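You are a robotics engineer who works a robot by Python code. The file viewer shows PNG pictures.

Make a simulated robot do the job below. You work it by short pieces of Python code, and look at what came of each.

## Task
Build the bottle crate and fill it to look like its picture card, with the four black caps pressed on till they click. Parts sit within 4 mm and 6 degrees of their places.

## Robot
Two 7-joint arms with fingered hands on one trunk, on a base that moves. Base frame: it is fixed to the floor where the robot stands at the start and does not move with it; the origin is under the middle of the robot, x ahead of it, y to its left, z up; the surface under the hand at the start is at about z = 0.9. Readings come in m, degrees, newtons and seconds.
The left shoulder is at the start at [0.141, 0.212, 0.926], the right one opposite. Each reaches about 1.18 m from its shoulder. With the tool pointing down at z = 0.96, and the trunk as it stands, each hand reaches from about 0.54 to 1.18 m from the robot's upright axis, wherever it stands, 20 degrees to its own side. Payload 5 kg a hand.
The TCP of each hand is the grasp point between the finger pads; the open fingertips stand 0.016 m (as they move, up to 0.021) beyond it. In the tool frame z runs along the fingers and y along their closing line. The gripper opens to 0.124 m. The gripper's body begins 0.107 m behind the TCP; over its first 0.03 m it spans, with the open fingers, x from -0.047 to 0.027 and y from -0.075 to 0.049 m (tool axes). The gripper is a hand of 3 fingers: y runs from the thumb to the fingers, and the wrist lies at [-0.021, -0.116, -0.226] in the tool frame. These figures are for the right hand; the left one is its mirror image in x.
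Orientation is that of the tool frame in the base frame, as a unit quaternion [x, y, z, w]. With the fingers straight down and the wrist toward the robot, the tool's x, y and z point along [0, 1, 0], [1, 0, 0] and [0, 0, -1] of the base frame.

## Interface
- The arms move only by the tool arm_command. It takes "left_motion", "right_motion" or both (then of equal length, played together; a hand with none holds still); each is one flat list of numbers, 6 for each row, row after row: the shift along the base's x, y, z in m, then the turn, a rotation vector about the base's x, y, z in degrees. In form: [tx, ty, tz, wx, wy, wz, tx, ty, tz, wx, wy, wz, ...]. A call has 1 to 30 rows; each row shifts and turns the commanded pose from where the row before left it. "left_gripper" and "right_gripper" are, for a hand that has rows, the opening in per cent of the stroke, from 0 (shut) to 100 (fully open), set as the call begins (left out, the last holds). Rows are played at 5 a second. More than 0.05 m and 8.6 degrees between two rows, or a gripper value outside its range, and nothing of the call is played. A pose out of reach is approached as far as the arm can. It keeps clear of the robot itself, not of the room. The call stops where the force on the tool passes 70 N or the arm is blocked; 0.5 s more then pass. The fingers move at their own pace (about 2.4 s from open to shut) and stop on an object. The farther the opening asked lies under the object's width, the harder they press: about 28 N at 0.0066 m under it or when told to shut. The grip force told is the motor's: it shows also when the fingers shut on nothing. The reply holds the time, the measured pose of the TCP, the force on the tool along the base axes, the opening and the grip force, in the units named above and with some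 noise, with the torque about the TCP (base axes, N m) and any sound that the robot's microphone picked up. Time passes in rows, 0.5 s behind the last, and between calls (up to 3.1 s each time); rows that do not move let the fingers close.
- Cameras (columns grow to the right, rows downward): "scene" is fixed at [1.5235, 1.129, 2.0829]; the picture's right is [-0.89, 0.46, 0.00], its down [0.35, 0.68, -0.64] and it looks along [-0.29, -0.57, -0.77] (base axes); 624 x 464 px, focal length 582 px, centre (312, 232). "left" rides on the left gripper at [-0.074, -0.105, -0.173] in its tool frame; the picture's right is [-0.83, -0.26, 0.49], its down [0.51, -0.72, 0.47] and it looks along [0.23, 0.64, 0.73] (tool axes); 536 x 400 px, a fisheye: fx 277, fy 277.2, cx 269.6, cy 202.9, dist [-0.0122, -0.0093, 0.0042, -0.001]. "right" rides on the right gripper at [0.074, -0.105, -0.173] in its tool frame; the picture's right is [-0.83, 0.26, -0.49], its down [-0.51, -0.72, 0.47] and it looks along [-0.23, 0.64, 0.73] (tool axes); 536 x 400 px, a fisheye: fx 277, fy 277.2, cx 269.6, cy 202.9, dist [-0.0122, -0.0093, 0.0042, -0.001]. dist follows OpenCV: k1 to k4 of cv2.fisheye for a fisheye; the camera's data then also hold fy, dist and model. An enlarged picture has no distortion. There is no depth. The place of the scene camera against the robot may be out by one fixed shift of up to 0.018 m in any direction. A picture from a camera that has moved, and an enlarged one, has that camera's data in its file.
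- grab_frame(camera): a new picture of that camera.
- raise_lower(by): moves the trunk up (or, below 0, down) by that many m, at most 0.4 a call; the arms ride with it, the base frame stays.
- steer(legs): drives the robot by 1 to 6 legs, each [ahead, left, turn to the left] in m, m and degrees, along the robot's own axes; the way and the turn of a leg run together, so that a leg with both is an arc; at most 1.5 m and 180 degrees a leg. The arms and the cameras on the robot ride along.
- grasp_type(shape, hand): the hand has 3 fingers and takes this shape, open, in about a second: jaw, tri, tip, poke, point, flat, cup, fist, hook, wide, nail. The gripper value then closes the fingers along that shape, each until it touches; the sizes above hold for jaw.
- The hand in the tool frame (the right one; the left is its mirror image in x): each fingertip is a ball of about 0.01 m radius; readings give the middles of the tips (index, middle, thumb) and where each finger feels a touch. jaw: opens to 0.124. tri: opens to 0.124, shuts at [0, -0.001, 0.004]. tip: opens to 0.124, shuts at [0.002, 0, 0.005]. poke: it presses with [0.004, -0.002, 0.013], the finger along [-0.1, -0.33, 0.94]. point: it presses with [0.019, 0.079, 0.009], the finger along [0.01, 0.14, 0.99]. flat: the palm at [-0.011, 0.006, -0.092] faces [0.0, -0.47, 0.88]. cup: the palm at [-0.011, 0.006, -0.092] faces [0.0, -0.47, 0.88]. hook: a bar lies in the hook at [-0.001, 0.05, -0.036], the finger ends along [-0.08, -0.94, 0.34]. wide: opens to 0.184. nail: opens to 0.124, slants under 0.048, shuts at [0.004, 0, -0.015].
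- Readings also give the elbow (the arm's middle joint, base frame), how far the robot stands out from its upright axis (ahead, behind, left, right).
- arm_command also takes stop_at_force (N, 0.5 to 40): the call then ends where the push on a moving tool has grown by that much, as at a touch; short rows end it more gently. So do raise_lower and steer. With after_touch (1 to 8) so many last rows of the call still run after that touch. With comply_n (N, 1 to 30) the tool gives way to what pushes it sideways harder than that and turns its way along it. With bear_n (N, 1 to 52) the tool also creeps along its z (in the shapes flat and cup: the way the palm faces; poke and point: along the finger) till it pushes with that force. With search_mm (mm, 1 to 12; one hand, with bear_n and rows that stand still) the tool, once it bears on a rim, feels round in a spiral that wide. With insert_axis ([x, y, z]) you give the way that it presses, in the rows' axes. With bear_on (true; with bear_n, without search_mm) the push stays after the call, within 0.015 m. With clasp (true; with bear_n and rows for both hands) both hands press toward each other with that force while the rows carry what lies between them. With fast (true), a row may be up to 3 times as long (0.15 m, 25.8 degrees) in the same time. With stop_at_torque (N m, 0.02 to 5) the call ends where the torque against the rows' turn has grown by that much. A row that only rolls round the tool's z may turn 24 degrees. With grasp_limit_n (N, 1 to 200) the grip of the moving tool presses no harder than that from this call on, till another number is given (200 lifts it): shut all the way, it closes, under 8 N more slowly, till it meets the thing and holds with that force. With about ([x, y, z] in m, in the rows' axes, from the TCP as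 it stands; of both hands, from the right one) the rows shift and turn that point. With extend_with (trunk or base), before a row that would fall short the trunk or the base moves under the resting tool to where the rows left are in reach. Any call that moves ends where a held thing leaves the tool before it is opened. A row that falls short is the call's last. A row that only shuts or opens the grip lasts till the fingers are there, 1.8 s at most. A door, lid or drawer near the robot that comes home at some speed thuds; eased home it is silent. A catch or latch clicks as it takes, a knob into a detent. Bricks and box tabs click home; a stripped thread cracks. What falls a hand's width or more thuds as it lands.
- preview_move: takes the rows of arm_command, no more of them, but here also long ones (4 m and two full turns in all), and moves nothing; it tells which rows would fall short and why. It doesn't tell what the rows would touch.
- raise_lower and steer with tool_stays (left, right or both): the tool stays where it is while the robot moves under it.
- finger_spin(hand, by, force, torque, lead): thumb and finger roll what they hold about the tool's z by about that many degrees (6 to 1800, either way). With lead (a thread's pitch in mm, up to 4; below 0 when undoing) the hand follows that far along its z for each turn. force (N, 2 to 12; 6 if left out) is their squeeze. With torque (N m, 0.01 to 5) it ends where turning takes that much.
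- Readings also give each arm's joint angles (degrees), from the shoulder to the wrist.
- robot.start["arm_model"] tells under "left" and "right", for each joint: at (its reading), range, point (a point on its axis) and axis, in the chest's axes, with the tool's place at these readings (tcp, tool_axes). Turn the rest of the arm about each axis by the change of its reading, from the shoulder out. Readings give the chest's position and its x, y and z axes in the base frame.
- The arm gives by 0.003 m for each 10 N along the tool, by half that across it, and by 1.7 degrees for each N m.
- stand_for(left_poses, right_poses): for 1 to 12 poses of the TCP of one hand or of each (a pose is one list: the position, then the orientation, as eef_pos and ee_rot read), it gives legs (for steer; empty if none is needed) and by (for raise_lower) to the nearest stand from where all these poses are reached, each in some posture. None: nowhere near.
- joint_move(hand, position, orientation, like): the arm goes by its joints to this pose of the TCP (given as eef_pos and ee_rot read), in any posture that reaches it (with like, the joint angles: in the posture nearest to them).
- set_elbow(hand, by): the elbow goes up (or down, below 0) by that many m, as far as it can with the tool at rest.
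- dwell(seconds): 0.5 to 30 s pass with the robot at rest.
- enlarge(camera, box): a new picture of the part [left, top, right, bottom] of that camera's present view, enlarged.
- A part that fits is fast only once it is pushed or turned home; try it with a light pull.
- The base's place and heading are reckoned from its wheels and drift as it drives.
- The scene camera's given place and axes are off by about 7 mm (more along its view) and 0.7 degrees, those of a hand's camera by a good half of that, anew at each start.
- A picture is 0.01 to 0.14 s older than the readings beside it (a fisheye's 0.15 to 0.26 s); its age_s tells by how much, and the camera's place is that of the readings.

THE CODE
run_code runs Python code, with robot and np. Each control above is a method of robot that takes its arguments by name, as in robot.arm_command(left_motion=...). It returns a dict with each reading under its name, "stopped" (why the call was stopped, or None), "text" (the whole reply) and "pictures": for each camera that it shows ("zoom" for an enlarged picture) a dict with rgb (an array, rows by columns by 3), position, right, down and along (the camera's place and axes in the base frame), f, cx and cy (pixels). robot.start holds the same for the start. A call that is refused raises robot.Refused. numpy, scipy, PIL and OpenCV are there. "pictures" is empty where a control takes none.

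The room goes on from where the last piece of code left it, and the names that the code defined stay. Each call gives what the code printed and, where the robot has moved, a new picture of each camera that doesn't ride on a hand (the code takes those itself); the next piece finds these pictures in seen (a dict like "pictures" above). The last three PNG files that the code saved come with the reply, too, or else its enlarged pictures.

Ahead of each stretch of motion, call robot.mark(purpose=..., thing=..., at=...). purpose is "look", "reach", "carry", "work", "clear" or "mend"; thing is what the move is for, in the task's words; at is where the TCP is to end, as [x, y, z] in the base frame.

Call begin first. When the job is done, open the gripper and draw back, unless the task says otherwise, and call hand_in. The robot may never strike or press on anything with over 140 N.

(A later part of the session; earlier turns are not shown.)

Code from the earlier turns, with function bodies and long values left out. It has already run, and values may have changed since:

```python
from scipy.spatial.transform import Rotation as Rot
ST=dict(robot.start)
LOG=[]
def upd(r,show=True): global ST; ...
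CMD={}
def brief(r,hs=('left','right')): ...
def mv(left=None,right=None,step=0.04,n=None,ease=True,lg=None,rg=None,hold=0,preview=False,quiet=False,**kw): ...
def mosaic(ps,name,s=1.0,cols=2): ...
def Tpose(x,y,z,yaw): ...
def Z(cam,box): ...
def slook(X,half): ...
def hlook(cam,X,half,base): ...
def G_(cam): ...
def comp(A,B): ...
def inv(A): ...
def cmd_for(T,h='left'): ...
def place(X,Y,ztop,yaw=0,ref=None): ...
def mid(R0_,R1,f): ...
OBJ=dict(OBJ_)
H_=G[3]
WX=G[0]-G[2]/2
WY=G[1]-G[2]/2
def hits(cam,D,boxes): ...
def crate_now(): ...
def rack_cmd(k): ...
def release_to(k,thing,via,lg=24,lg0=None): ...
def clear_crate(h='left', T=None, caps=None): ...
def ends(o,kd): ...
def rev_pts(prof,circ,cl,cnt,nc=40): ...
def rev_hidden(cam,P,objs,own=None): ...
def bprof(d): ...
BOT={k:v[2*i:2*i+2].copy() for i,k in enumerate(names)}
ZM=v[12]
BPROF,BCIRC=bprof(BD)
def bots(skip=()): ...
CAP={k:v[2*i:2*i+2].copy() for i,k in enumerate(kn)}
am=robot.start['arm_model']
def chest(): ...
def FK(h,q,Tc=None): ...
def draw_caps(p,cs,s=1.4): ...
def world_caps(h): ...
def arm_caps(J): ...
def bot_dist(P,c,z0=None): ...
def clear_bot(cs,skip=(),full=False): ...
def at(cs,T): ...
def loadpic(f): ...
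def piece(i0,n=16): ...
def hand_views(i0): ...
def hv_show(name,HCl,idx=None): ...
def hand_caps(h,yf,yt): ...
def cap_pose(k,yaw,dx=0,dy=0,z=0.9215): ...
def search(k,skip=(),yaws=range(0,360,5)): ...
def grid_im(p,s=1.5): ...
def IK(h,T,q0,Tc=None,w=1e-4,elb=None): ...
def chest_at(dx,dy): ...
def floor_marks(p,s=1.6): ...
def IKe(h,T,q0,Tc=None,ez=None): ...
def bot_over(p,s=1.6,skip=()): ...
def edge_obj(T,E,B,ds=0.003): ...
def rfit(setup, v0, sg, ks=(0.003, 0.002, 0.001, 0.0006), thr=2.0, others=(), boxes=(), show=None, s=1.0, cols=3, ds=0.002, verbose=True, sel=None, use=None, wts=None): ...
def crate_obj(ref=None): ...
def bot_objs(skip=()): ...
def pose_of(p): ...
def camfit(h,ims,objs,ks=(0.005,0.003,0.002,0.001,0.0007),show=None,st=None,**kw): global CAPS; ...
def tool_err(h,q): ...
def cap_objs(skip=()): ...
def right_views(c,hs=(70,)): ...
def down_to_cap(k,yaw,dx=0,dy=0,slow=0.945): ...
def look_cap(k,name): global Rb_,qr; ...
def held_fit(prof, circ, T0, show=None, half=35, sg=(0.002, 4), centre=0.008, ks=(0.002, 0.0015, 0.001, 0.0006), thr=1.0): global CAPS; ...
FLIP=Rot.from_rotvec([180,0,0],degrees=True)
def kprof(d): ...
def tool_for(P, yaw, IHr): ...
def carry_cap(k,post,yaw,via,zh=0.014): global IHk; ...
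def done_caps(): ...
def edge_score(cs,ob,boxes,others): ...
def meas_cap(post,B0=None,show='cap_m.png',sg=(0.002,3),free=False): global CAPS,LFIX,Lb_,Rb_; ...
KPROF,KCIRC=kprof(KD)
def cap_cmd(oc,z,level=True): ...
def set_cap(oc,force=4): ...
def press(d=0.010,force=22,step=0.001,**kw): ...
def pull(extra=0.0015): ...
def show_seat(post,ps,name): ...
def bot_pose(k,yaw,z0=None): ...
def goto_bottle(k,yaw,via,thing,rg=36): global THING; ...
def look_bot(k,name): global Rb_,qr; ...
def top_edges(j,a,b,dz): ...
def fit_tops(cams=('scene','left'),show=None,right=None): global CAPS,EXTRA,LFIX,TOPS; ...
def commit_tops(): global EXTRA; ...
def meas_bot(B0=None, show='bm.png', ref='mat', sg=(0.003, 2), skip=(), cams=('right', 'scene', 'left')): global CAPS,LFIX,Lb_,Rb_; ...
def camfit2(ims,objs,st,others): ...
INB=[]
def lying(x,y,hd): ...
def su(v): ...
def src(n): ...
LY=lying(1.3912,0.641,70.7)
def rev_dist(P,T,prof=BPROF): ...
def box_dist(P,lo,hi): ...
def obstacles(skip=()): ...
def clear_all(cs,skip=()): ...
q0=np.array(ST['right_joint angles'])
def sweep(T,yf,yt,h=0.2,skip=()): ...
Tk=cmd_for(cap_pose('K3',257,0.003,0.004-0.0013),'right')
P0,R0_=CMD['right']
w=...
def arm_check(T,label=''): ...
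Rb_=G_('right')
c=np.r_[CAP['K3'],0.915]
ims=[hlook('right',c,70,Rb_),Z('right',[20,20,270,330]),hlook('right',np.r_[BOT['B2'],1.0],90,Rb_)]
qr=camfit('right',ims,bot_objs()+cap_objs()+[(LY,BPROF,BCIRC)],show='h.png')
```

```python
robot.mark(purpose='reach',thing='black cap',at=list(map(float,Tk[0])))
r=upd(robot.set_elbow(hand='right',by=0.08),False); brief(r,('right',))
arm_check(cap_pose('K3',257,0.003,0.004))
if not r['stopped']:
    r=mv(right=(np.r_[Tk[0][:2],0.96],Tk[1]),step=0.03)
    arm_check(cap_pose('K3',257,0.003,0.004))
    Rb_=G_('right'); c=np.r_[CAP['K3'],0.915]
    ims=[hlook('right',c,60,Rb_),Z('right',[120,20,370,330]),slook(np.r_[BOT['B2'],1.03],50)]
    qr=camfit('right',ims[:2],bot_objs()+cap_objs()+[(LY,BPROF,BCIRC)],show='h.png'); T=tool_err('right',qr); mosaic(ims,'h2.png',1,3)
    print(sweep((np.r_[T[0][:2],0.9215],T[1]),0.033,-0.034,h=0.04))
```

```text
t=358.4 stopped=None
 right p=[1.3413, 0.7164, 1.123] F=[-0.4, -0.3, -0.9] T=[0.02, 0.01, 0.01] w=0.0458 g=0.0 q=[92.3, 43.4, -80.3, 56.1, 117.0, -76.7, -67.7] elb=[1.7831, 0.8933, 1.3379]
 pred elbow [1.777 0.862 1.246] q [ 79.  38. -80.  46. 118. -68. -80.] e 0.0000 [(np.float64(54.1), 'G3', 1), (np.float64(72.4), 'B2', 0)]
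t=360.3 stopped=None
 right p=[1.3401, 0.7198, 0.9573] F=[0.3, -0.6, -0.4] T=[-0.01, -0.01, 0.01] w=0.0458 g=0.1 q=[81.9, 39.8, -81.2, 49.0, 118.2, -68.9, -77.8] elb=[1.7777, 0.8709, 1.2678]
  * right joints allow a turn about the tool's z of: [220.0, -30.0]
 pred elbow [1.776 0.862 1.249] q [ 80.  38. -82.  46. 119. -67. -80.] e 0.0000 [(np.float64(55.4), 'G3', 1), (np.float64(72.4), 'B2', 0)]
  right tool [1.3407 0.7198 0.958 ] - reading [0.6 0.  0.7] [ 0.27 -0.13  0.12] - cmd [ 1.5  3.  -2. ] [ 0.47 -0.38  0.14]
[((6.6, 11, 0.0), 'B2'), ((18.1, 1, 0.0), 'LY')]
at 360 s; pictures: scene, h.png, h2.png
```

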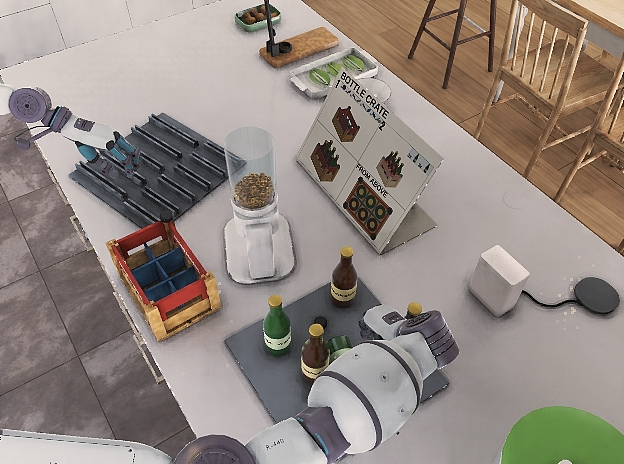

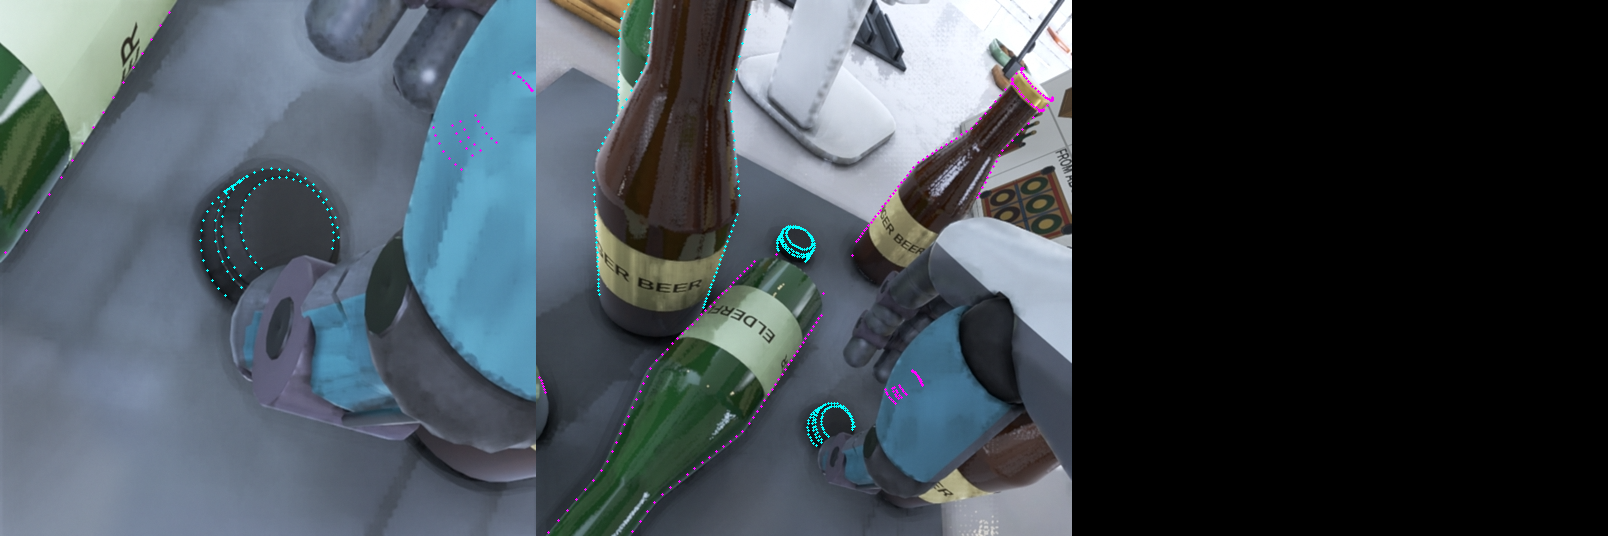

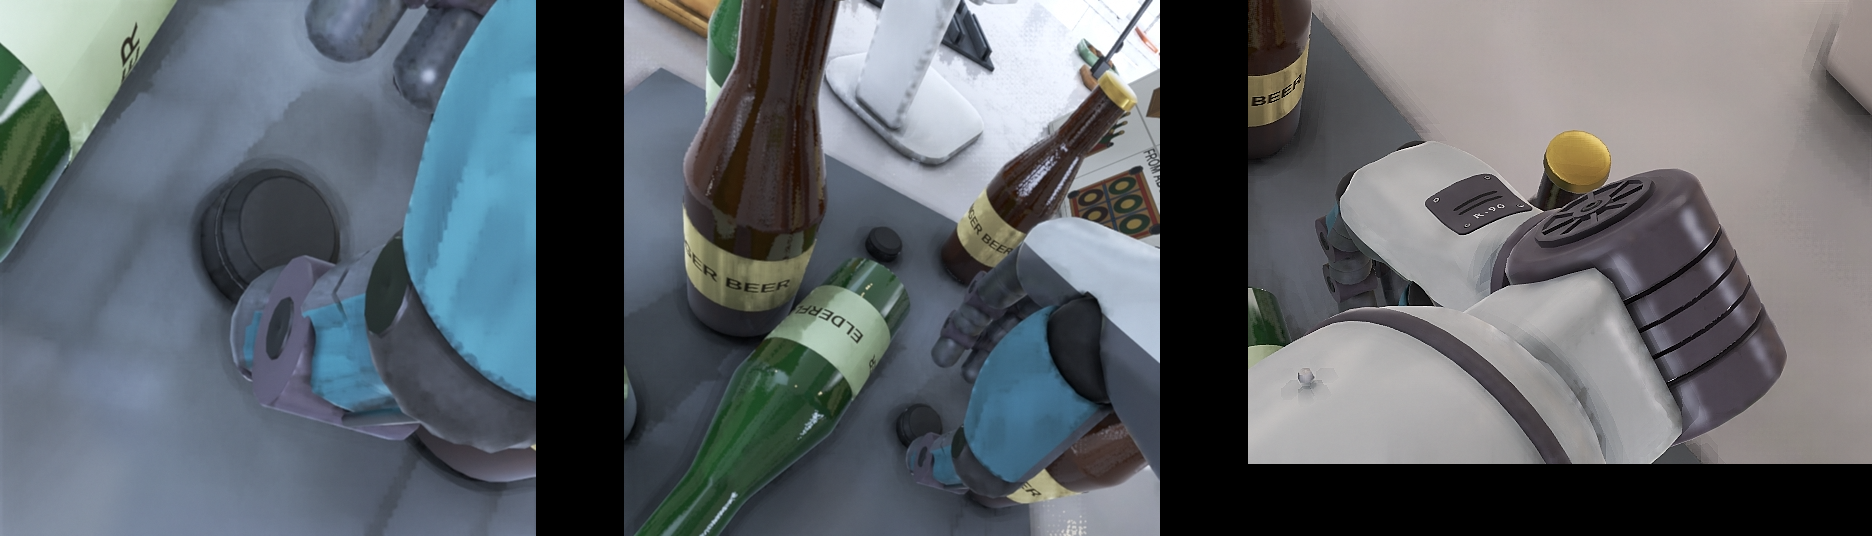

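```python
r=mv(right=(Tk[0]-[0,0,0.004],Tk[1]),n=8,ease=False,stop_at_force=2)
T=look_cap('K3','h.png')
```

```text
t=362.5 stopped=stopped in row 8 (right hand): the force on the tool changed by as much as was asked; the commanded pose now lies on the row's line, as far along as the tool got
 right p=[1.3399, 0.7179, 0.9244] F=[0.1, 0.7, 1.2] T=[-0.04, -0.01, 0.04] w=0.0469 g=0.1 q=[79.4, 38.1, -79.7, 46.1, 117.5, -68.2, -80.1] elb=[1.7786, 0.8599, 1.2458]
  * right_touch: [[0.0135, 0.0351, 0.0157], -, -]
  * right joints allow a turn about the tool's z of: [210.0, -20.0]
  * stopped in row 8 (right hand): the force on the tool changed by as much as was asked; the commanded pose now lies on the row's line, as far along as the tool got
  right tool [1.3414 0.7183 0.9236] - reading [ 1.5  0.4 -0.8] [-0.05 -0.24  0.  ] - cmd [ 1.5  0.4 -0.8] [-0.05 -0.24  0.  ]
  cap in tool [-6.4 -2.6 17.6] tips [[0.0087, 0.0336, 0.0051], [-0.0156, 0.0328, 0.0048], [-0.0004, -0.0352, 0.0044]] [[0.0135, 0.0351, 0.0157], None, None]
  clearance hand (np.float64(0.007989505562740772), 'B2', np.int64(11)) arm (np.float64(0.05551740356733052), 'G3', np.int64(1))
at 363 s; pictures: scene
```

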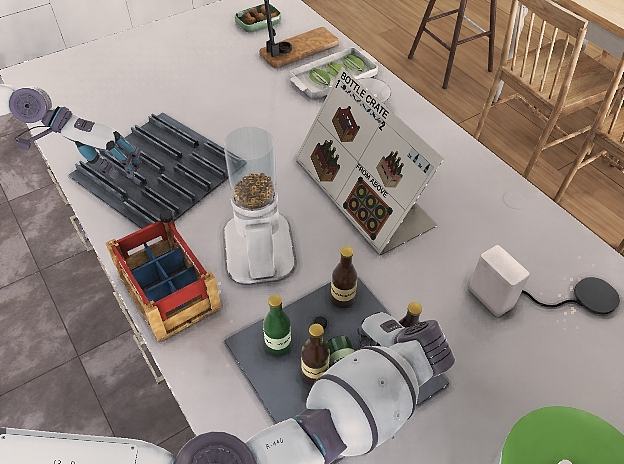

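```python
P,R=CMD['right']; Pn=P+R.apply([-0.003,0,0])+[0,0,-0.0005]
robot.mark(purpose='reach',thing='black cap',at=list(map(float,Pn)))
r=mv(right=(Pn,Tk[1]),n=1,hold=6,rg=0,grasp_limit_n=20)
T=look_cap('K3','h.png')
```

```text
t=364.4 stopped=None
 right p=[1.338, 0.7172, 0.9234] F=[0.1, -1.0, 2.3] T=[-0.02, 0.0, 0.01] w=0.0188 g=20.2 q=[79.4, 37.5, -79.6, 44.9, 117.6, -68.6, -80.6] elb=[1.7748, 0.8583, 1.2455]
  * left_mean force: [-0.12, -0.1, -0.01]
  * right_mean force: [-0.08, -0.91, 2.54]
  * right_touch: [[0.0068, 0.0133, 0.0061], [-0.0125, 0.013, 0.005], [0.0, -0.0142, 0.005]]
  * right joints allow a turn about the tool's z of: [210.0, -20.0]
  right tool [1.3383 0.7189 0.9235] - reading [0.3 1.7 0.1] [-0.11 -0.33  0.05] - cmd [ 1.3  0.3 -0.4] [-0.02 -0.57  0.08]
  cap in tool [-3.3 -2.8 17.5] tips [[0.0085, 0.0176, 0.0047], [-0.0151, 0.0189, 0.0049], [0.0001, -0.0221, 0.0024]] [[0.0068, 0.0133, 0.0061], [-0.0125, 0.013, 0.005], [0.0, -0.0142, 0.005]]
  clearance hand (np.float64(0.004814196524911385), 'B2', np.int64(11)) arm (np.float64(0.05332416967939786), 'G3', np.int64(1))
at 364 s; pictures: scene
```

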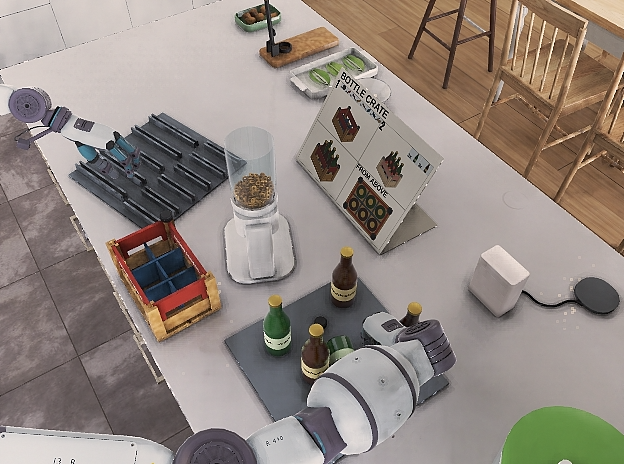

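View /workdir/runs/start0/h.png

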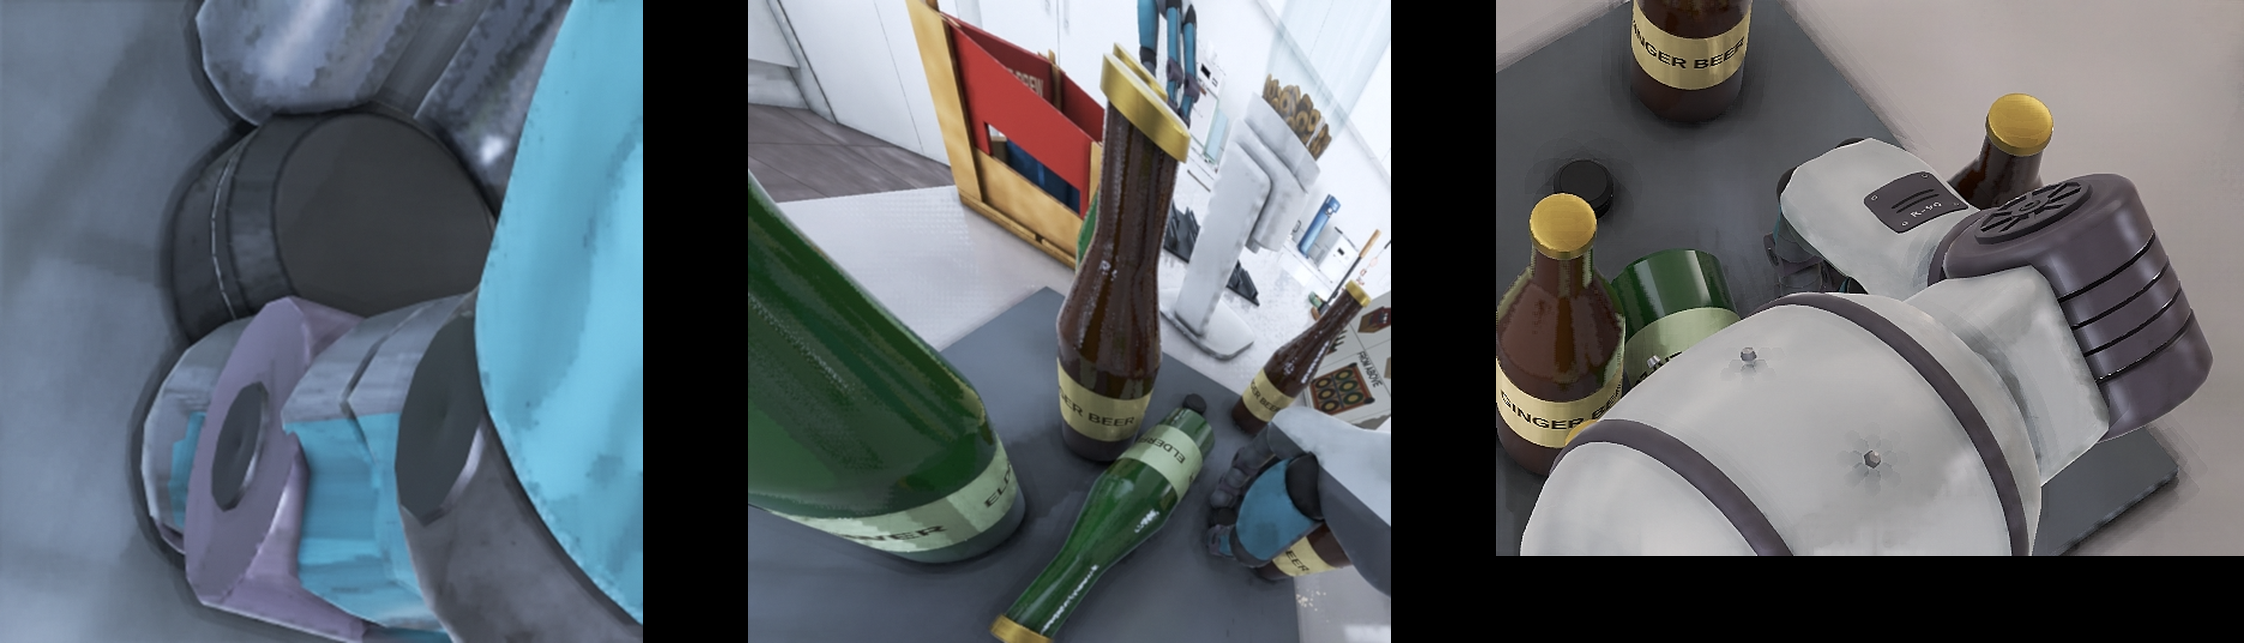

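```python
for L in LOG:
    if L.get('t',0)>300 and L.get('right_grip_force',0)>5: print(L['t'],L['right_eef_pos'],L['right_force'],L['right_width'],L['right_grip_force'],L['right_fingertips'],L.get('right_touch'))
print(KPROF)
```

```text
322.4 [1.3887, 0.7583, 0.9224] [0.8, 0.3, -0.7] 0.0226 13.8 [[0.0094, 0.0216, 0.0045], [-0.0163, 0.0199, 0.0036], [0.0012, -0.0205, 0.0024]] [[0.0064, 0.015, 0.0055], [-0.0102, 0.0149, 0.0042], [0.0009, -0.0126, 0.0043]]
323.3 [1.3889, 0.7577, 0.9407] [-0.5, 0.4, 0.3] 0.0214 18.1 [[0.0079, 0.0209, 0.0047], [-0.0164, 0.0202, 0.0047], [-0.0006, -0.0198, 0.0033]] [[0.0064, 0.0147, 0.005], [-0.0108, 0.0146, 0.0048], [0.0002, -0.0137, 0.0041]]
328.8 [1.5751, 0.1832, 1.0581] [-0.1, -1.0, 0.2] 0.0214 20.5 [[0.0088, 0.0193, 0.0053], [-0.0155, 0.0193, 0.0036], [0.0007, -0.0203, 0.0032]] [[0.0064, 0.0134, 0.0047], [-0.0113, 0.0139, 0.0051], [-0.0004, -0.0126, 0.0047]]
331.1 [1.5755, 0.1827, 1.0442] [-2.3, -0.4, 2.0] 0.0212 19.5 [[0.0088, 0.0193, 0.0053], [-0.0155, 0.0193, 0.0036], [0.0007, -0.0203, 0.0032]] [[0.006, 0.0139, 0.0054], [-0.0116, 0.014, 0.0057], [-0.0001, -0.013, 0.005]]
333.1 [1.5757, 0.1836, 1.0418] [-1.5, 0.9, 14.7] 0.0201 28.2 [[0.0077, 0.0201, 0.0034], [-0.0155, 0.0193, 0.0036], [0.0008, -0.0205, 0.0041]] [[0.0046, 0.0136, 0.0044], [-0.0118, 0.0147, 0.0041], [0.0011, -0.0135, 0.0042]]
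334.0 [1.5763, 0.182, 1.0444] [-0.1, 0.3, 0.9] 0.0197 28.1 [[0.0083, 0.0201, 0.0052], [-0.0155, 0.0193, 0.0036], [0.0008, -0.0205, 0.0041]] [[0.0055, 0.0156, 0.0051], [-0.0113, 0.0143, 0.0038], [-0.0002, -0.0126, 0.0046]]
334.7 [1.5764, 0.1816, 1.0444] [0.6, 0.3, -4.2] 0.0197 28.0 [[0.0083, 0.0201, 0.0052], [-0.0155, 0.0193, 0.0036], [0.0002, -0.0197, 0.0043]] [[0.0045, 0.0151, 0.0053], [-0.0111, 0.0136, 0.0046], [-0.0007, -0.0133, 0.0061]]
342.3 [1.3738, 0.6456, 1.0795] [0.2, -0.4, 0.1] 0.0183 27.7 [[0.0088, 0.0162, 0.0035], [-0.0163, 0.0168, 0.0045], [-0.0004, -0.019, 0.0024]] [[0.0049, 0.0116, 0.0054], [-0.0124, 0.0113, 0.0041], [-0.0014, -0.0114, 0.0035]]
343.4 [1.3734, 0.6455, 1.0992] [0.6, -0.2, -4.9] 0.0165 28.4 [[0.0103, 0.0152, 0.0049], [-0.0163, 0.0168, 0.0045], [-0.0004, -0.019, 0.0024]] [[0.0049, 0.0103, 0.0055], [-0.0125, 0.0125, 0.0042], [-0.0004, -0.011, 0.0031]]
344.6 [1.3723, 0.6426, 1.1778] [-1.1, -0.5, 0.3] 0.0 5.8 [[0.0097, 0.0096, 0.0047], [-0.0158, 0.0068, 0.0043], [0.0009, -0.0097, 0.0028]] None
353.7 [1.5658, 0.6358, 1.0711] [0.2, 0.2, -0.6] 0.0 28.4 [[0.0124, 0.0051, 0.0041], [-0.0159, 0.0016, 0.0023], [-0.001, -0.0024, 0.0016]] None
364.4 [1.338, 0.7172, 0.9234] [0.1, -1.0, 2.3] 0.0188 20.2 [[0.0085, 0.0176, 0.0047], [-0.0151, 0.0189, 0.0049], [0.0001, -0.0221, 0.0024]] [[0.0068, 0.0133, 0.0061], [-0.0125, 0.013, 0.005], [0.0, -0.0142, 0.005]]
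[(np.float64(0.014861213748065205), 0), (np.float64(0.014861213748065205), np.float64(0.008076761230334913)), (np.float64(0.014758844029477525), np.float64(0.008086761230334912)), (np.float64(0.014758844029477525), np.float64(0.011516910393957854)), (np.float64(0.01166804875894776), np.float64(0.014532781881211206))]
at 364 s; pictures: none, as the robot has not moved
```

```python
q0=np.array(ST['right_joint angles']); IHk=(np.array([-0.0018,0.0,0.015]),FLIP)
for post,yaws in (((1,-1),(190,210,230,250)),((-1,1),(180,210,240)),((-1,-1),(180,200,220,240))):
    for yaw in yaws:
        T=tool_for(place(post[0]*WX,post[1]*WY,H_)[0],yaw,IHk); hc=at(hand_caps('right',0.02,-0.02),T)
        q,e=IKe('right',T,q0,ez=1.2); J,_=FK('right',q)
        print(post,yaw,T[0].round(3),clear_all(hc),'arm',clear_all(arm_caps(J))[0],'e %.4f'%e,q.round(0),J[3].round(2))
```

```text
(1, -1) 190 [1.571 0.389 1.04 ] [(np.float64(34.7), 'column', 5), (np.float64(57.2), 'hopper', 2)] arm (np.float64(172.3), 'G3', 1) e 0.0000 [ 72.  37. -74. 121.  37. -86.  68.] [1.79 0.85 1.2 ]
(1, -1) 210 [1.571 0.389 1.04 ] [(np.float64(34.2), 'column', 5), (np.float64(50.7), 'hopper', 5)] arm (np.float64(173.4), 'G3', 1) e 0.0000 [ 71.  41. -71. 120.  45. -74.  46.] [1.81 0.88 1.2 ]
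(1, -1) 230 [1.572 0.39  1.04 ] [(np.float64(40.1), 'column', 5), (np.float64(50.6), 'hopper', 5)] arm (np.float64(163.9), 'G3', 1) e 0.0000 [ 70.  42. -69. 116.  59. -65.  21.] [1.82 0.89 1.2 ]
(1, -1) 250 [1.572 0.39  1.04 ] [(np.float64(51.5), 'column', 5), (np.float64(59.3), 'hopper', 5)] arm (np.float64(144.1), 'G1', 0) e 0.0000 [ 70.  41. -67. 111.  75. -63.  -7.] [1.81 0.88 1.2 ]
(-1, 1) 180 [1.713 0.185 1.04 ] [(np.float64(216.7), 'column', 5), (np.float64(219.3), 'hopper', 5)] arm (np.float64(163.1), 'G1', 3) e 0.0000 [  77.    9.  -87.  121.   34. -110.  100.] [1.71 0.63 1.2 ]
(-1, 1) 210 [1.714 0.185 1.04 ] [(np.float64(229.9), 'column', 5), (np.float64(230.2), 'hopper', 5)] arm (np.float64(160.7), 'G3', 3) e 0.0000 [ 77.  16. -85. 124.  36. -90.  73.] [1.72 0.69 1.2 ]
(-1, 1) 240 [1.715 0.186 1.04 ] [(np.float64(237.0), 'hopper', 14), (np.float64(250.6), 'column', 11)] arm (np.float64(162.2), 'G3', 3) e 0.0000 [ 76.  22. -82. 122.  49. -71.  39.] [1.73 0.73 1.2 ]
(-1, -1) 180 [1.709 0.392 1.04 ] [(np.float64(176.3), 'column', 5), (np.float64(192.6), 'hopper', 2)] arm (np.float64(213.8), 'G3', 1) e 0.0000 [  73.   37.  -82.  139.   33. -104.   91.] [1.79 0.85 1.2 ]
(-1, -1) 200 [1.71  0.392 1.04 ] [(np.float64(172.7), 'column', 5), (np.float64(186.4), 'hopper', 5)] arm (np.float64(223.5), 'G3', 1) e 0.0000 [ 70.  42. -78. 139.  35. -88.  71.] [1.82 0.89 1.2 ]
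(-1, -1) 220 [1.71  0.392 1.04 ] [(np.float64(175.4), 'column', 5), (np.float64(185.6), 'hopper', 5)] arm (np.float64(231.8), 'G3', 1) e 0.0000 [ 68.  47. -74. 137.  44. -74.  48.] [1.85 0.92 1.2 ]
(-1, -1) 240 [1.711 0.393 1.04 ] [(np.float64(184.2), 'column', 5), (np.float64(192.3), 'hopper', 5)] arm (np.float64(225.5), 'G3', 1) e 0.0000 [ 67.  48. -71. 134.  58. -65.  22.] [1.86 0.93 1.2 ]
at 364 s; pictures: none, as the robot has not moved
```

```python
def carry_cap(k,post,yaw,via,zh=0.014):
    global IHk
    IHk=(np.array([-0.0018,0.0,0.015]),FLIP)
    Th=cmd_for(tool_for(place(post[0]*WX,post[1]*WY,H_+zh)[0],yaw,IHk),'right')
    robot.mark(purpose='carry',thing='black cap',at=list(map(float,Th[0])))
    P0,R0_=CMD['right']
    r=mv(right=(P0+[0,0,0.016]+R0_.apply([0.002,0,0]),R0_),n=2)
    if r['stopped'] or r['right_width']<0.016: print('NOT HELD?'); return r
    CAP.pop(k,None)
    w=[(np.array(p),mid(R0_,Th[1],f)) for p,f in via(P0,Th[0])]+[(Th[0]+[0,0,0.02],Th[1]),Th]
    return mv(right=w,step=0.036)
post=(1,-1)
r=carry_cap('K3',post,225,lambda P0,Pt:[(P0+[0.004,-0.002,0.08],0),(P0+[0.015,-0.012,0.16],0),(np.array([1.39,0.675,1.135]),0.15),(np.array([1.50,0.56,1.145]),0.6),(np.array([1.56,0.44,1.115]),0.95)])
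if not r['stopped'] and 'K3' not in CAP:
    IHk=(np.array([-0.002,0.0,0.014]),FLIP); oc=meas_cap(post,show='cap_m.png')
```

```text
t=365.3 stopped=None
 right p=[1.3401, 0.7173, 0.9395] F=[0.2, -0.5, 0.4] T=[-0.02, -0.01, 0.01] w=0.0182 g=13.8 q=[80.1, 38.7, -79.3, 47.1, 116.9, -68.9, -78.9] elb=[1.7786, 0.865, 1.2533]
  * right_touch: [[0.0047, 0.0105, 0.0048], [-0.0118, 0.0121, 0.0049], [-0.0003, -0.0155, 0.005]]
  * right joints allow a turn about the tool's z of: [220.0, -30.0]
t=369.4 stopped=None
 right p=[1.5711, 0.3878, 1.0548] F=[-1.0, -0.1, 0.2] T=[0.0, 0.02, -0.01] w=0.0173 g=13.9 q=[90.4, 44.2, -91.9, 117.7, 60.0, -54.5, 36.8] elb=[1.7884, 0.9022, 1.3172]
  * right_touch: [[0.0041, 0.011, 0.0057], [-0.0126, 0.0123, 0.0045], [-0.001, -0.015, 0.0065]]
  * right joints allow a turn about the tool's z of: [130.0, -200.0]
  crate moved [-0. -0. -0.] left cam [-0.5  0.2  0.4] [-0.01  0.07  0.  ]
  right tool [1.5719 0.3902 1.0564] - reading [0.8 2.4 1.6] [ 0.07 -0.2   0.18] - cmd [2.4 2.1 1.1] [-0.12 -0.37  0.16]
  fit [(0, 0, 56, 0.14), (1, 0, 53, 0.12)]
  score 128 cap - post (mm) [-0.04  0.32 16.39] lean [-0.16  4.54] in tool [-2.   0.5 14.7] [-3.  -3.3]
at 369 s; pictures: scene, cap_m.png
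```

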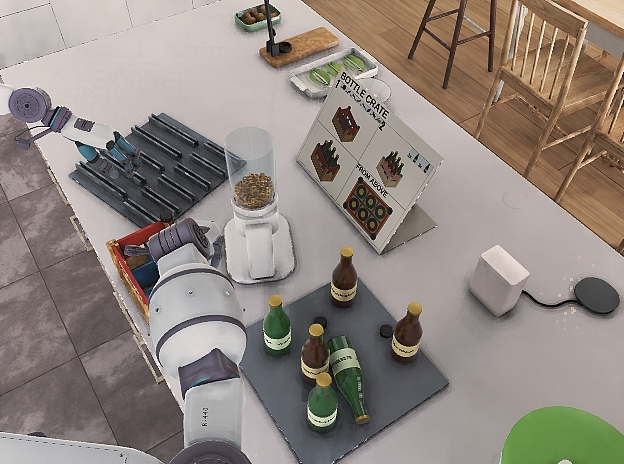

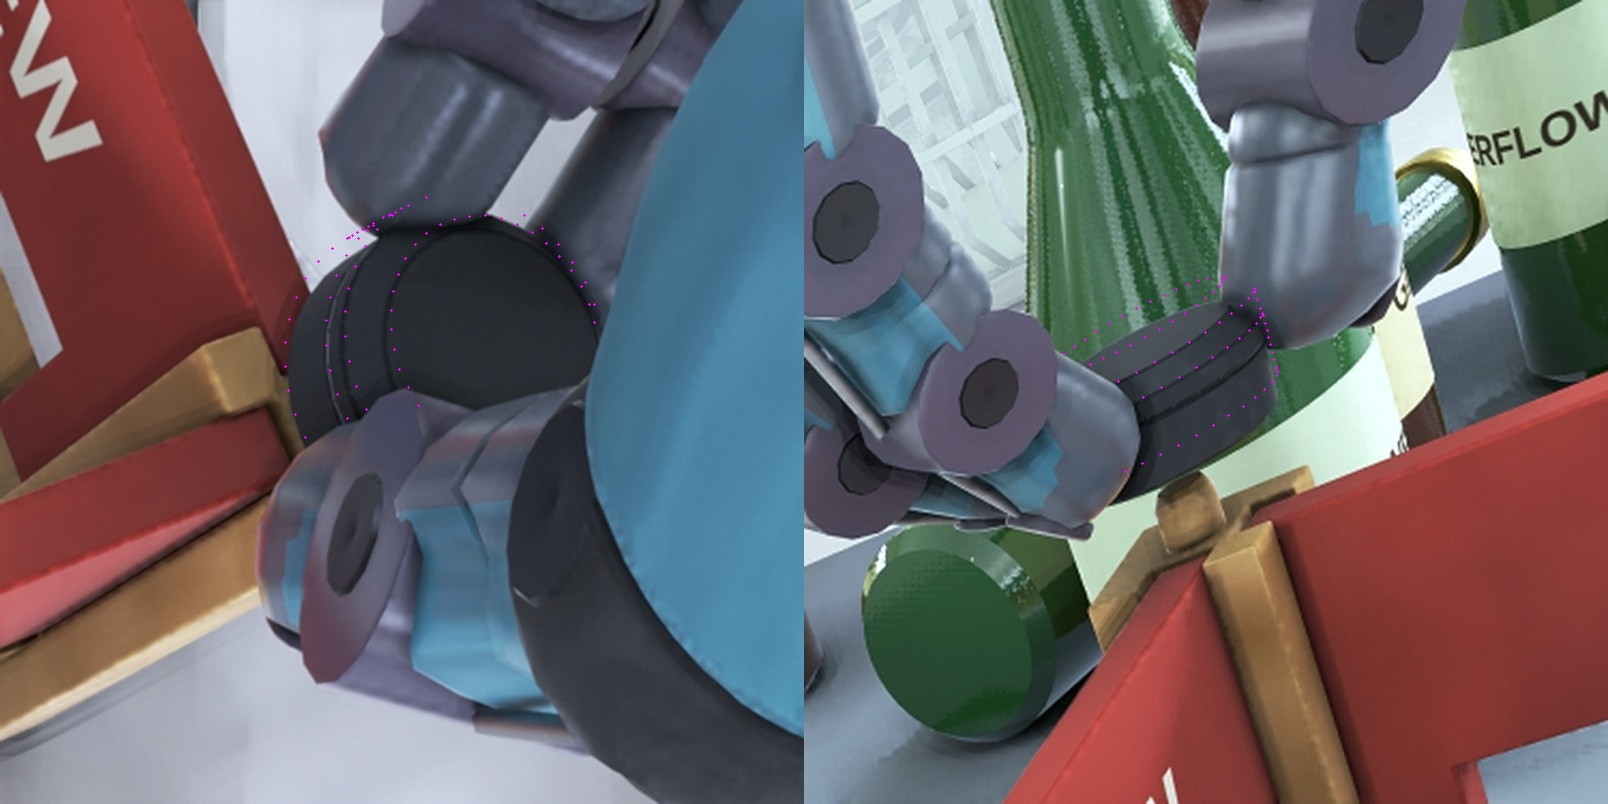

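```python
def refit_cap(oc,post,show='cap_m.png',dzs=(0,-0.0015,-0.003,-0.0045),ds=(0,-0.0015,0.0015),tl=((0,0),),sg=(0.003,5)):
    cs=oc['cs']; B0=comp(oc['Tt'],IHk); Tc=Tpose(*OBJ['crate1']); bx=[(Tc[0],Tc[1],crate_now()[1])]; ray_=B0[0]-cs[0]['position']; ray_/=np.linalg.norm(ray_); res=[]
    def pose(u): return B0[0]+u[:3],Rot.from_rotvec([u[3],u[4],0],degrees=True)*B0[1]
    for d in ds:
        for dz in dzs:
          for t in tl:
            u0=np.r_[ray_*(d+dz/ray_[2]),t]
            u=u0+rfit(lambda u:(cs[:2],[(pose(u0+u),KPROF,KCIRC)]),np.zeros(5),[sg[0]]*3+[sg[1]]*2,ks=(0.0012,0.0008,0.0005,0.0004),thr=0.8,boxes=bx,others=done_caps(),verbose=False)
            res.append((edge_score(cs[:2],(pose(u),KPROF,KCIRC),bx,done_caps()),u))
    res.sort(key=lambda x:-x[0])
    for s_,u in res[:5]: print('   ',round(s_),(u*[1e3,1e3,1e3,1,1]).round(2))
    u0=res[0][1]; u=u0+rfit(lambda u:(cs[:2],[(pose(u0+u),KPROF,KCIRC)]),np.zeros(5),[sg[0]]*3+[sg[1]]*2,ks=(0.0004,),thr=0.8,boxes=bx,others=done_caps(),show=show,s=1.5,cols=2)
    B=pose(u); a=B[1].apply([0,0,1]); ih=comp(inv(oc['Tt']),B)
    print('  cap - post (mm)',((B[0]-oc['pg'])*1e3).round(2),'lean',np.degrees(a[:2]).round(2),'in tool',(ih[0]*1e3).round(1),np.degrees(ih[1].apply([0,0,1])[:2]).round(1))
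    return {**oc,'B':B,'ih':ih}
oc=refit_cap(oc,post)
```

```text
183 [-2.28  0.89 -4.32 -1.84  1.47]
    183 [-2.27  0.88 -4.31 -1.85  1.44]
    183 [-2.27  0.88 -4.31 -1.85  1.45]
    181 [-2.26  0.89 -4.32 -1.82  1.4 ]
    179 [-2.3   0.88 -4.31 -1.78  1.55]
  fit [(0, 0, 65, 0.08), (1, 0, 69, 0.14)]
  cap - post (mm) [-1.97  1.53 12.81] lean [1.1  2.25] in tool [-4.3  1.  18.3] [-0.5 -2.5]
at 369 s; pictures: cap_m.png
```

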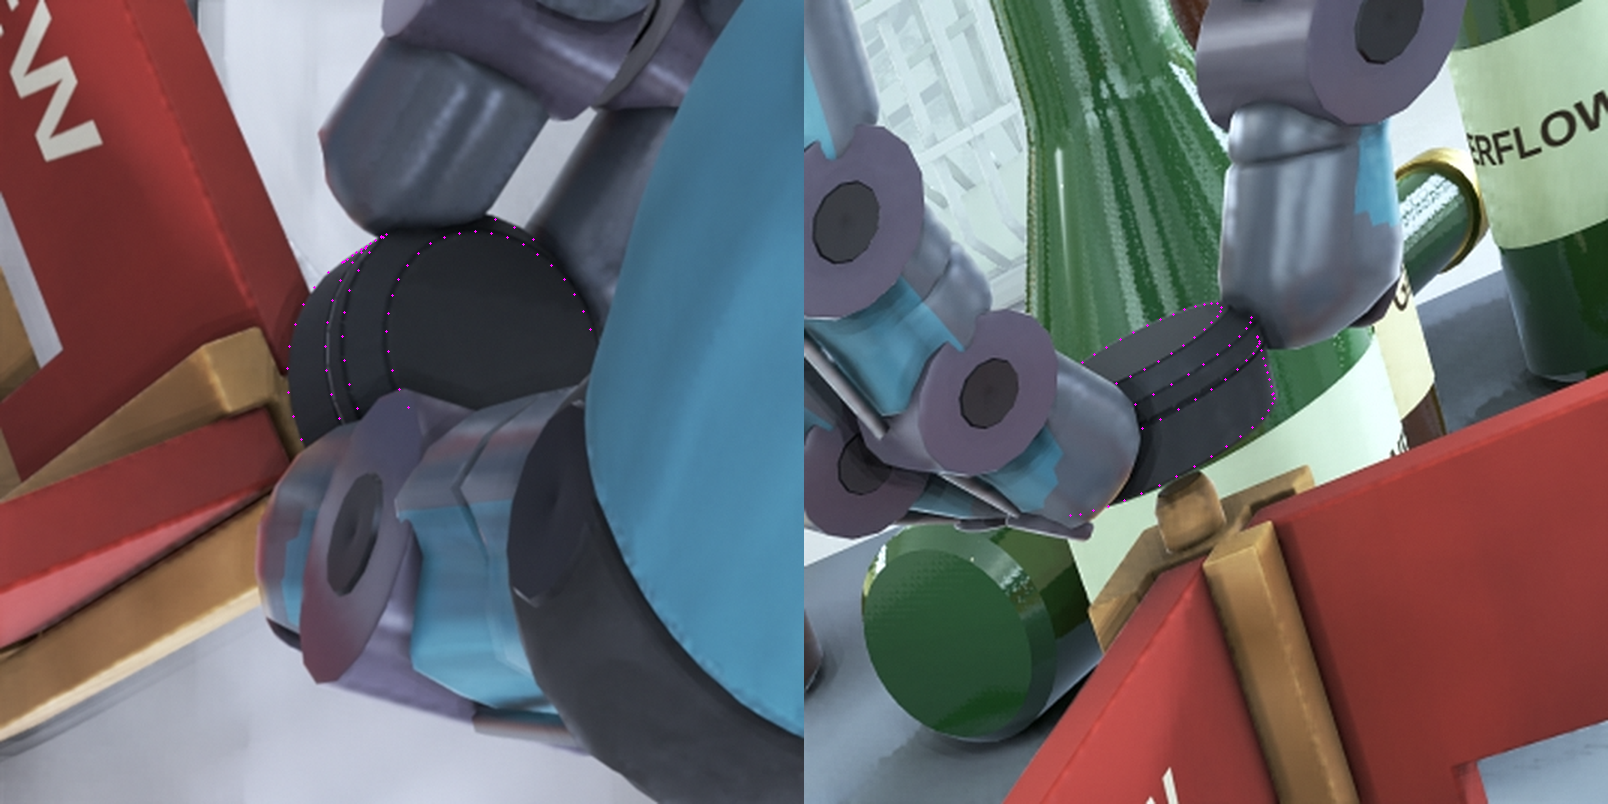

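```python
r=set_cap(oc)
Rb_=G_('right'); Lb_=G_('left'); c=oc['pg']+[0,0,0.005]
show_seat(post,[hlook('right',c,45,Rb_),hlook('left',c,24,Lb_)],'seat.png')
```

```text
t=371.6 stopped=stopped in row 8 (right hand): the force on the tool changed by as much as was asked; the commanded pose now lies on the row's line, as far along as the tool got
 right p=[1.5712, 0.3863, 1.0445] F=[0.3, -0.6, 1.7] T=[0.04, -0.03, 0.0] w=0.0189 g=18.0 q=[90.9, 42.5, -93.5, 116.7, 60.3, -56.1, 37.0] elb=[1.7796, 0.886, 1.3231]
  * right_touch: [[0.0054, 0.0104, 0.0052], [-0.0121, 0.0119, 0.0053], [-0.0011, -0.0146, 0.0063]]
  * right joints allow a turn about the tool's z of: [130.0, -200.0]
  * stopped in row 8 (right hand): the force on the tool changed by as much as was asked; the commanded pose now lies on the row's line, as far along as the tool got
cap bottom over post (mm) 2.2148483617555077
at 372 s; pictures: scene, seat.png
```

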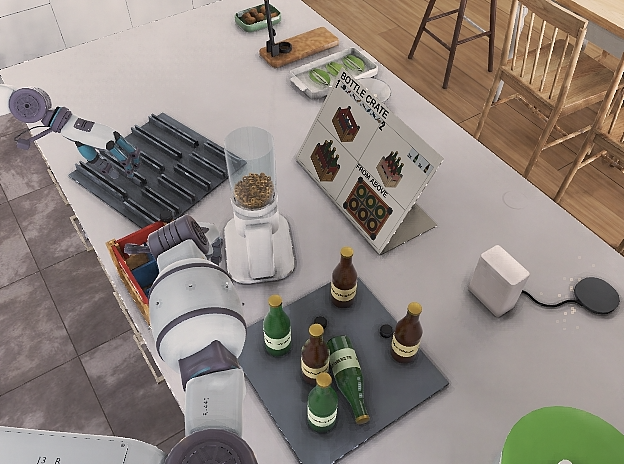

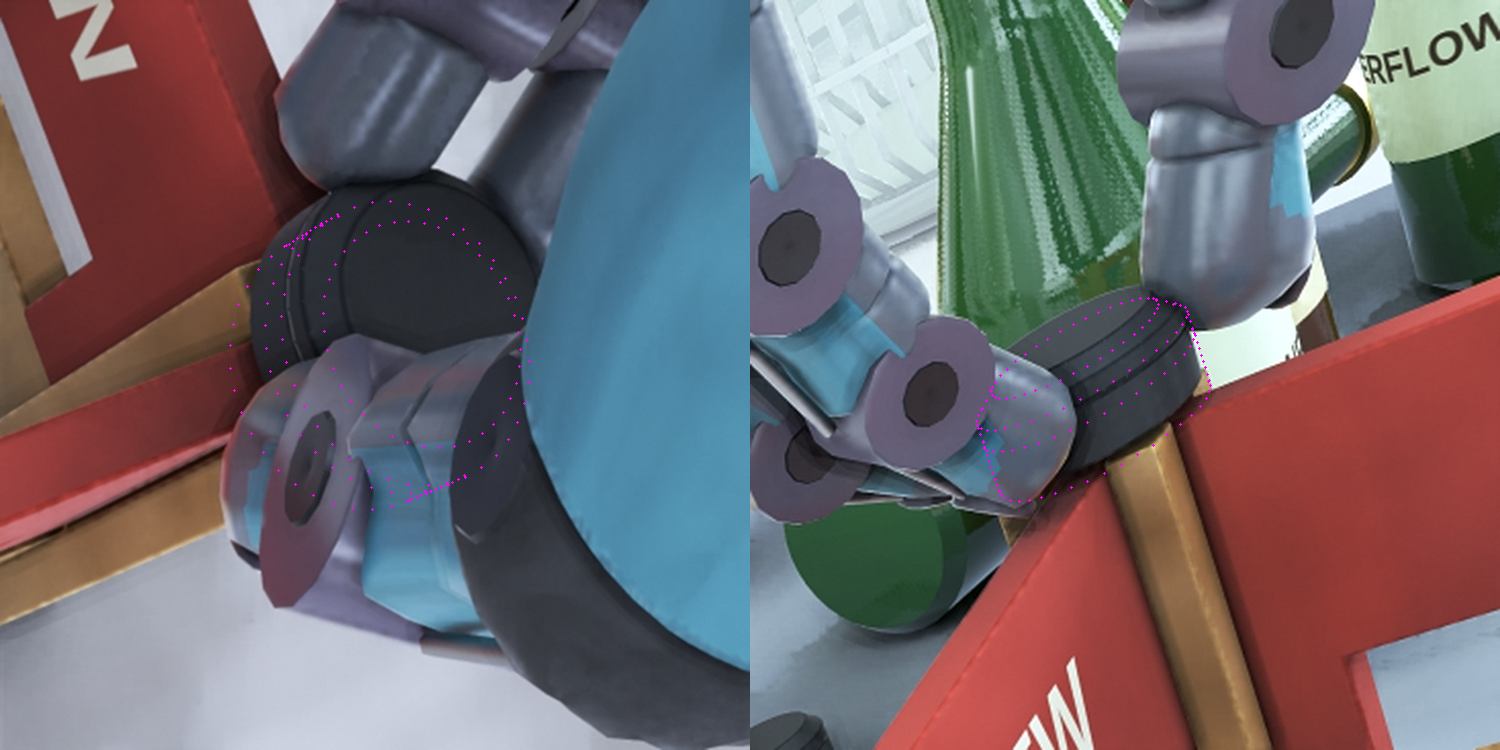

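```python
r=press(0.009,20,grasp_limit_n=24)
Rb_=G_('right'); Lb_=G_('left'); c=oc['pg']+[0,0,0.005]
show_seat(post,[hlook('right',c,45,Rb_),hlook('left',c,24,Lb_)],'seat.png')
```

```text
t=373.5 stopped=None
 right p=[1.5719, 0.3859, 1.0433] F=[1.8, 3.1, 15.8] T=[0.04, -0.04, -0.03] w=0.0184 g=23.7 q=[90.5, 42.5, -93.4, 116.5, 59.7, -55.8, 37.1] elb=[1.7808, 0.8891, 1.3158]
  * right_touch: [[0.0061, 0.0104, 0.0073], [-0.0127, 0.0124, 0.0044], [-0.0018, -0.0152, 0.0043]]
  * right joints allow a turn about the tool's z of: [130.0, -200.0]
  * heard: snap
at 374 s; pictures: scene, seat.png
```

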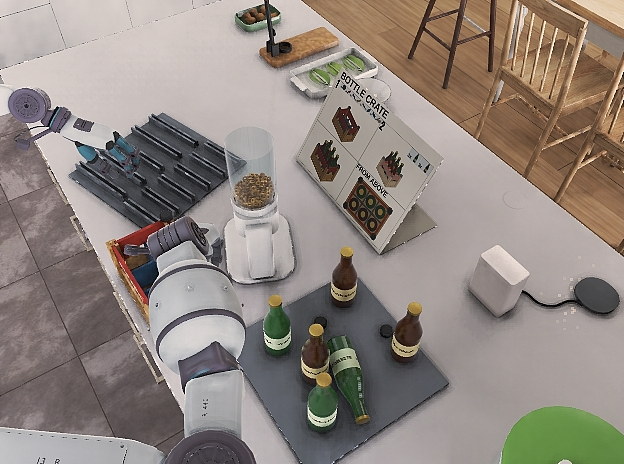

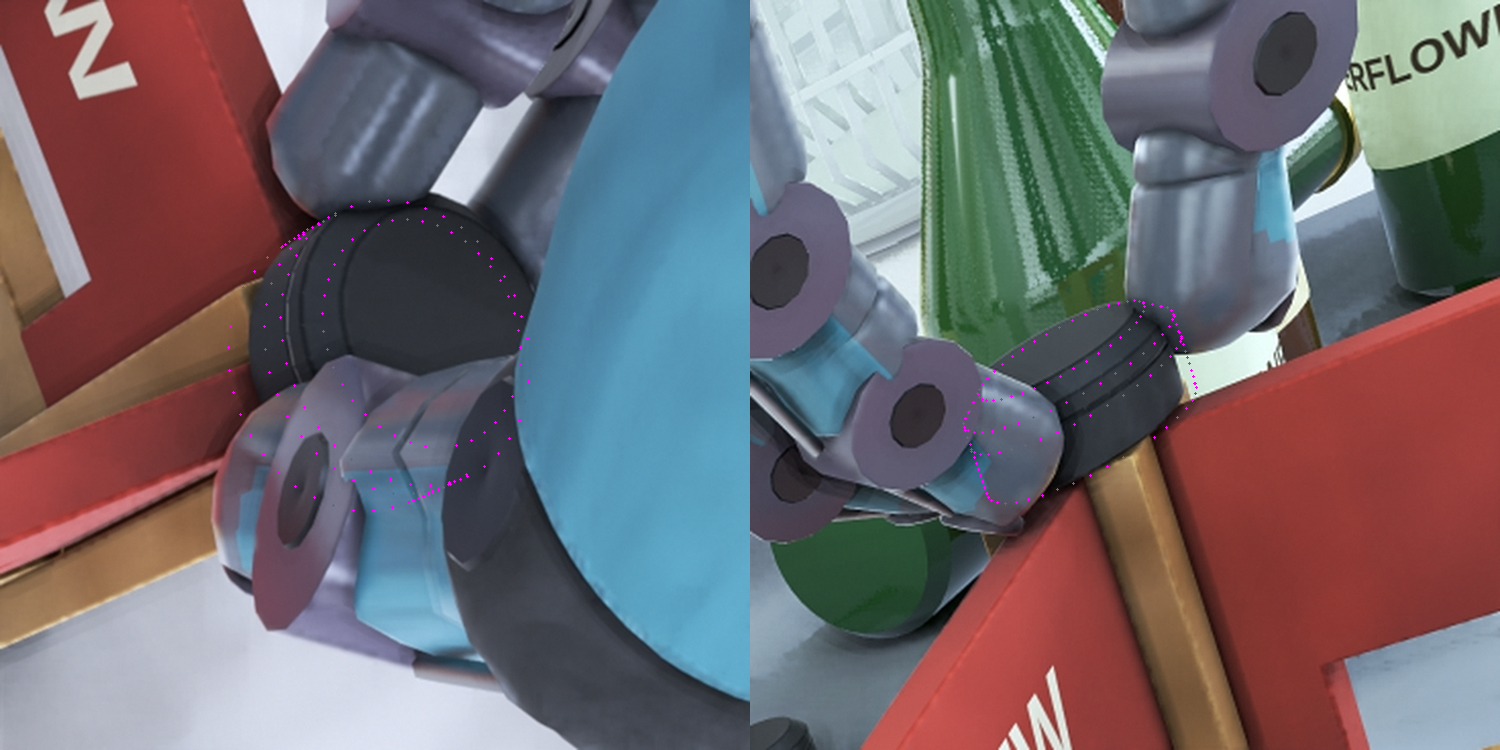

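```python
r=pull(0.0035)
Rb_=G_('right'); Lb_=G_('left')
show_seat(post,[hlook('right',c,45,Rb_),hlook('left',c,24,Lb_)],'seat.png')
```

```text
t=374.8 stopped=None
 right p=[1.572, 0.3841, 1.0495] F=[1.4, 0.3, 6.4] T=[0.16, -0.07, -0.04] w=0.016 g=22.1 q=[91.0, 42.5, -93.0, 116.7, 60.7, -56.5, 36.8] elb=[1.7808, 0.8892, 1.3227]
  * left_mean force: [-0.21, 0.05, -0.32]
  * right_mean force: [1.01, -0.27, 0.95]
  * right_touch: [[0.003, 0.011, 0.0118], [-0.0118, 0.0113, 0.0122], [-0.0027, -0.0123, 0.0103]]
  * right joints allow a turn about the tool's z of: [130.0, -200.0]
at 375 s; pictures: scene, seat.png
```

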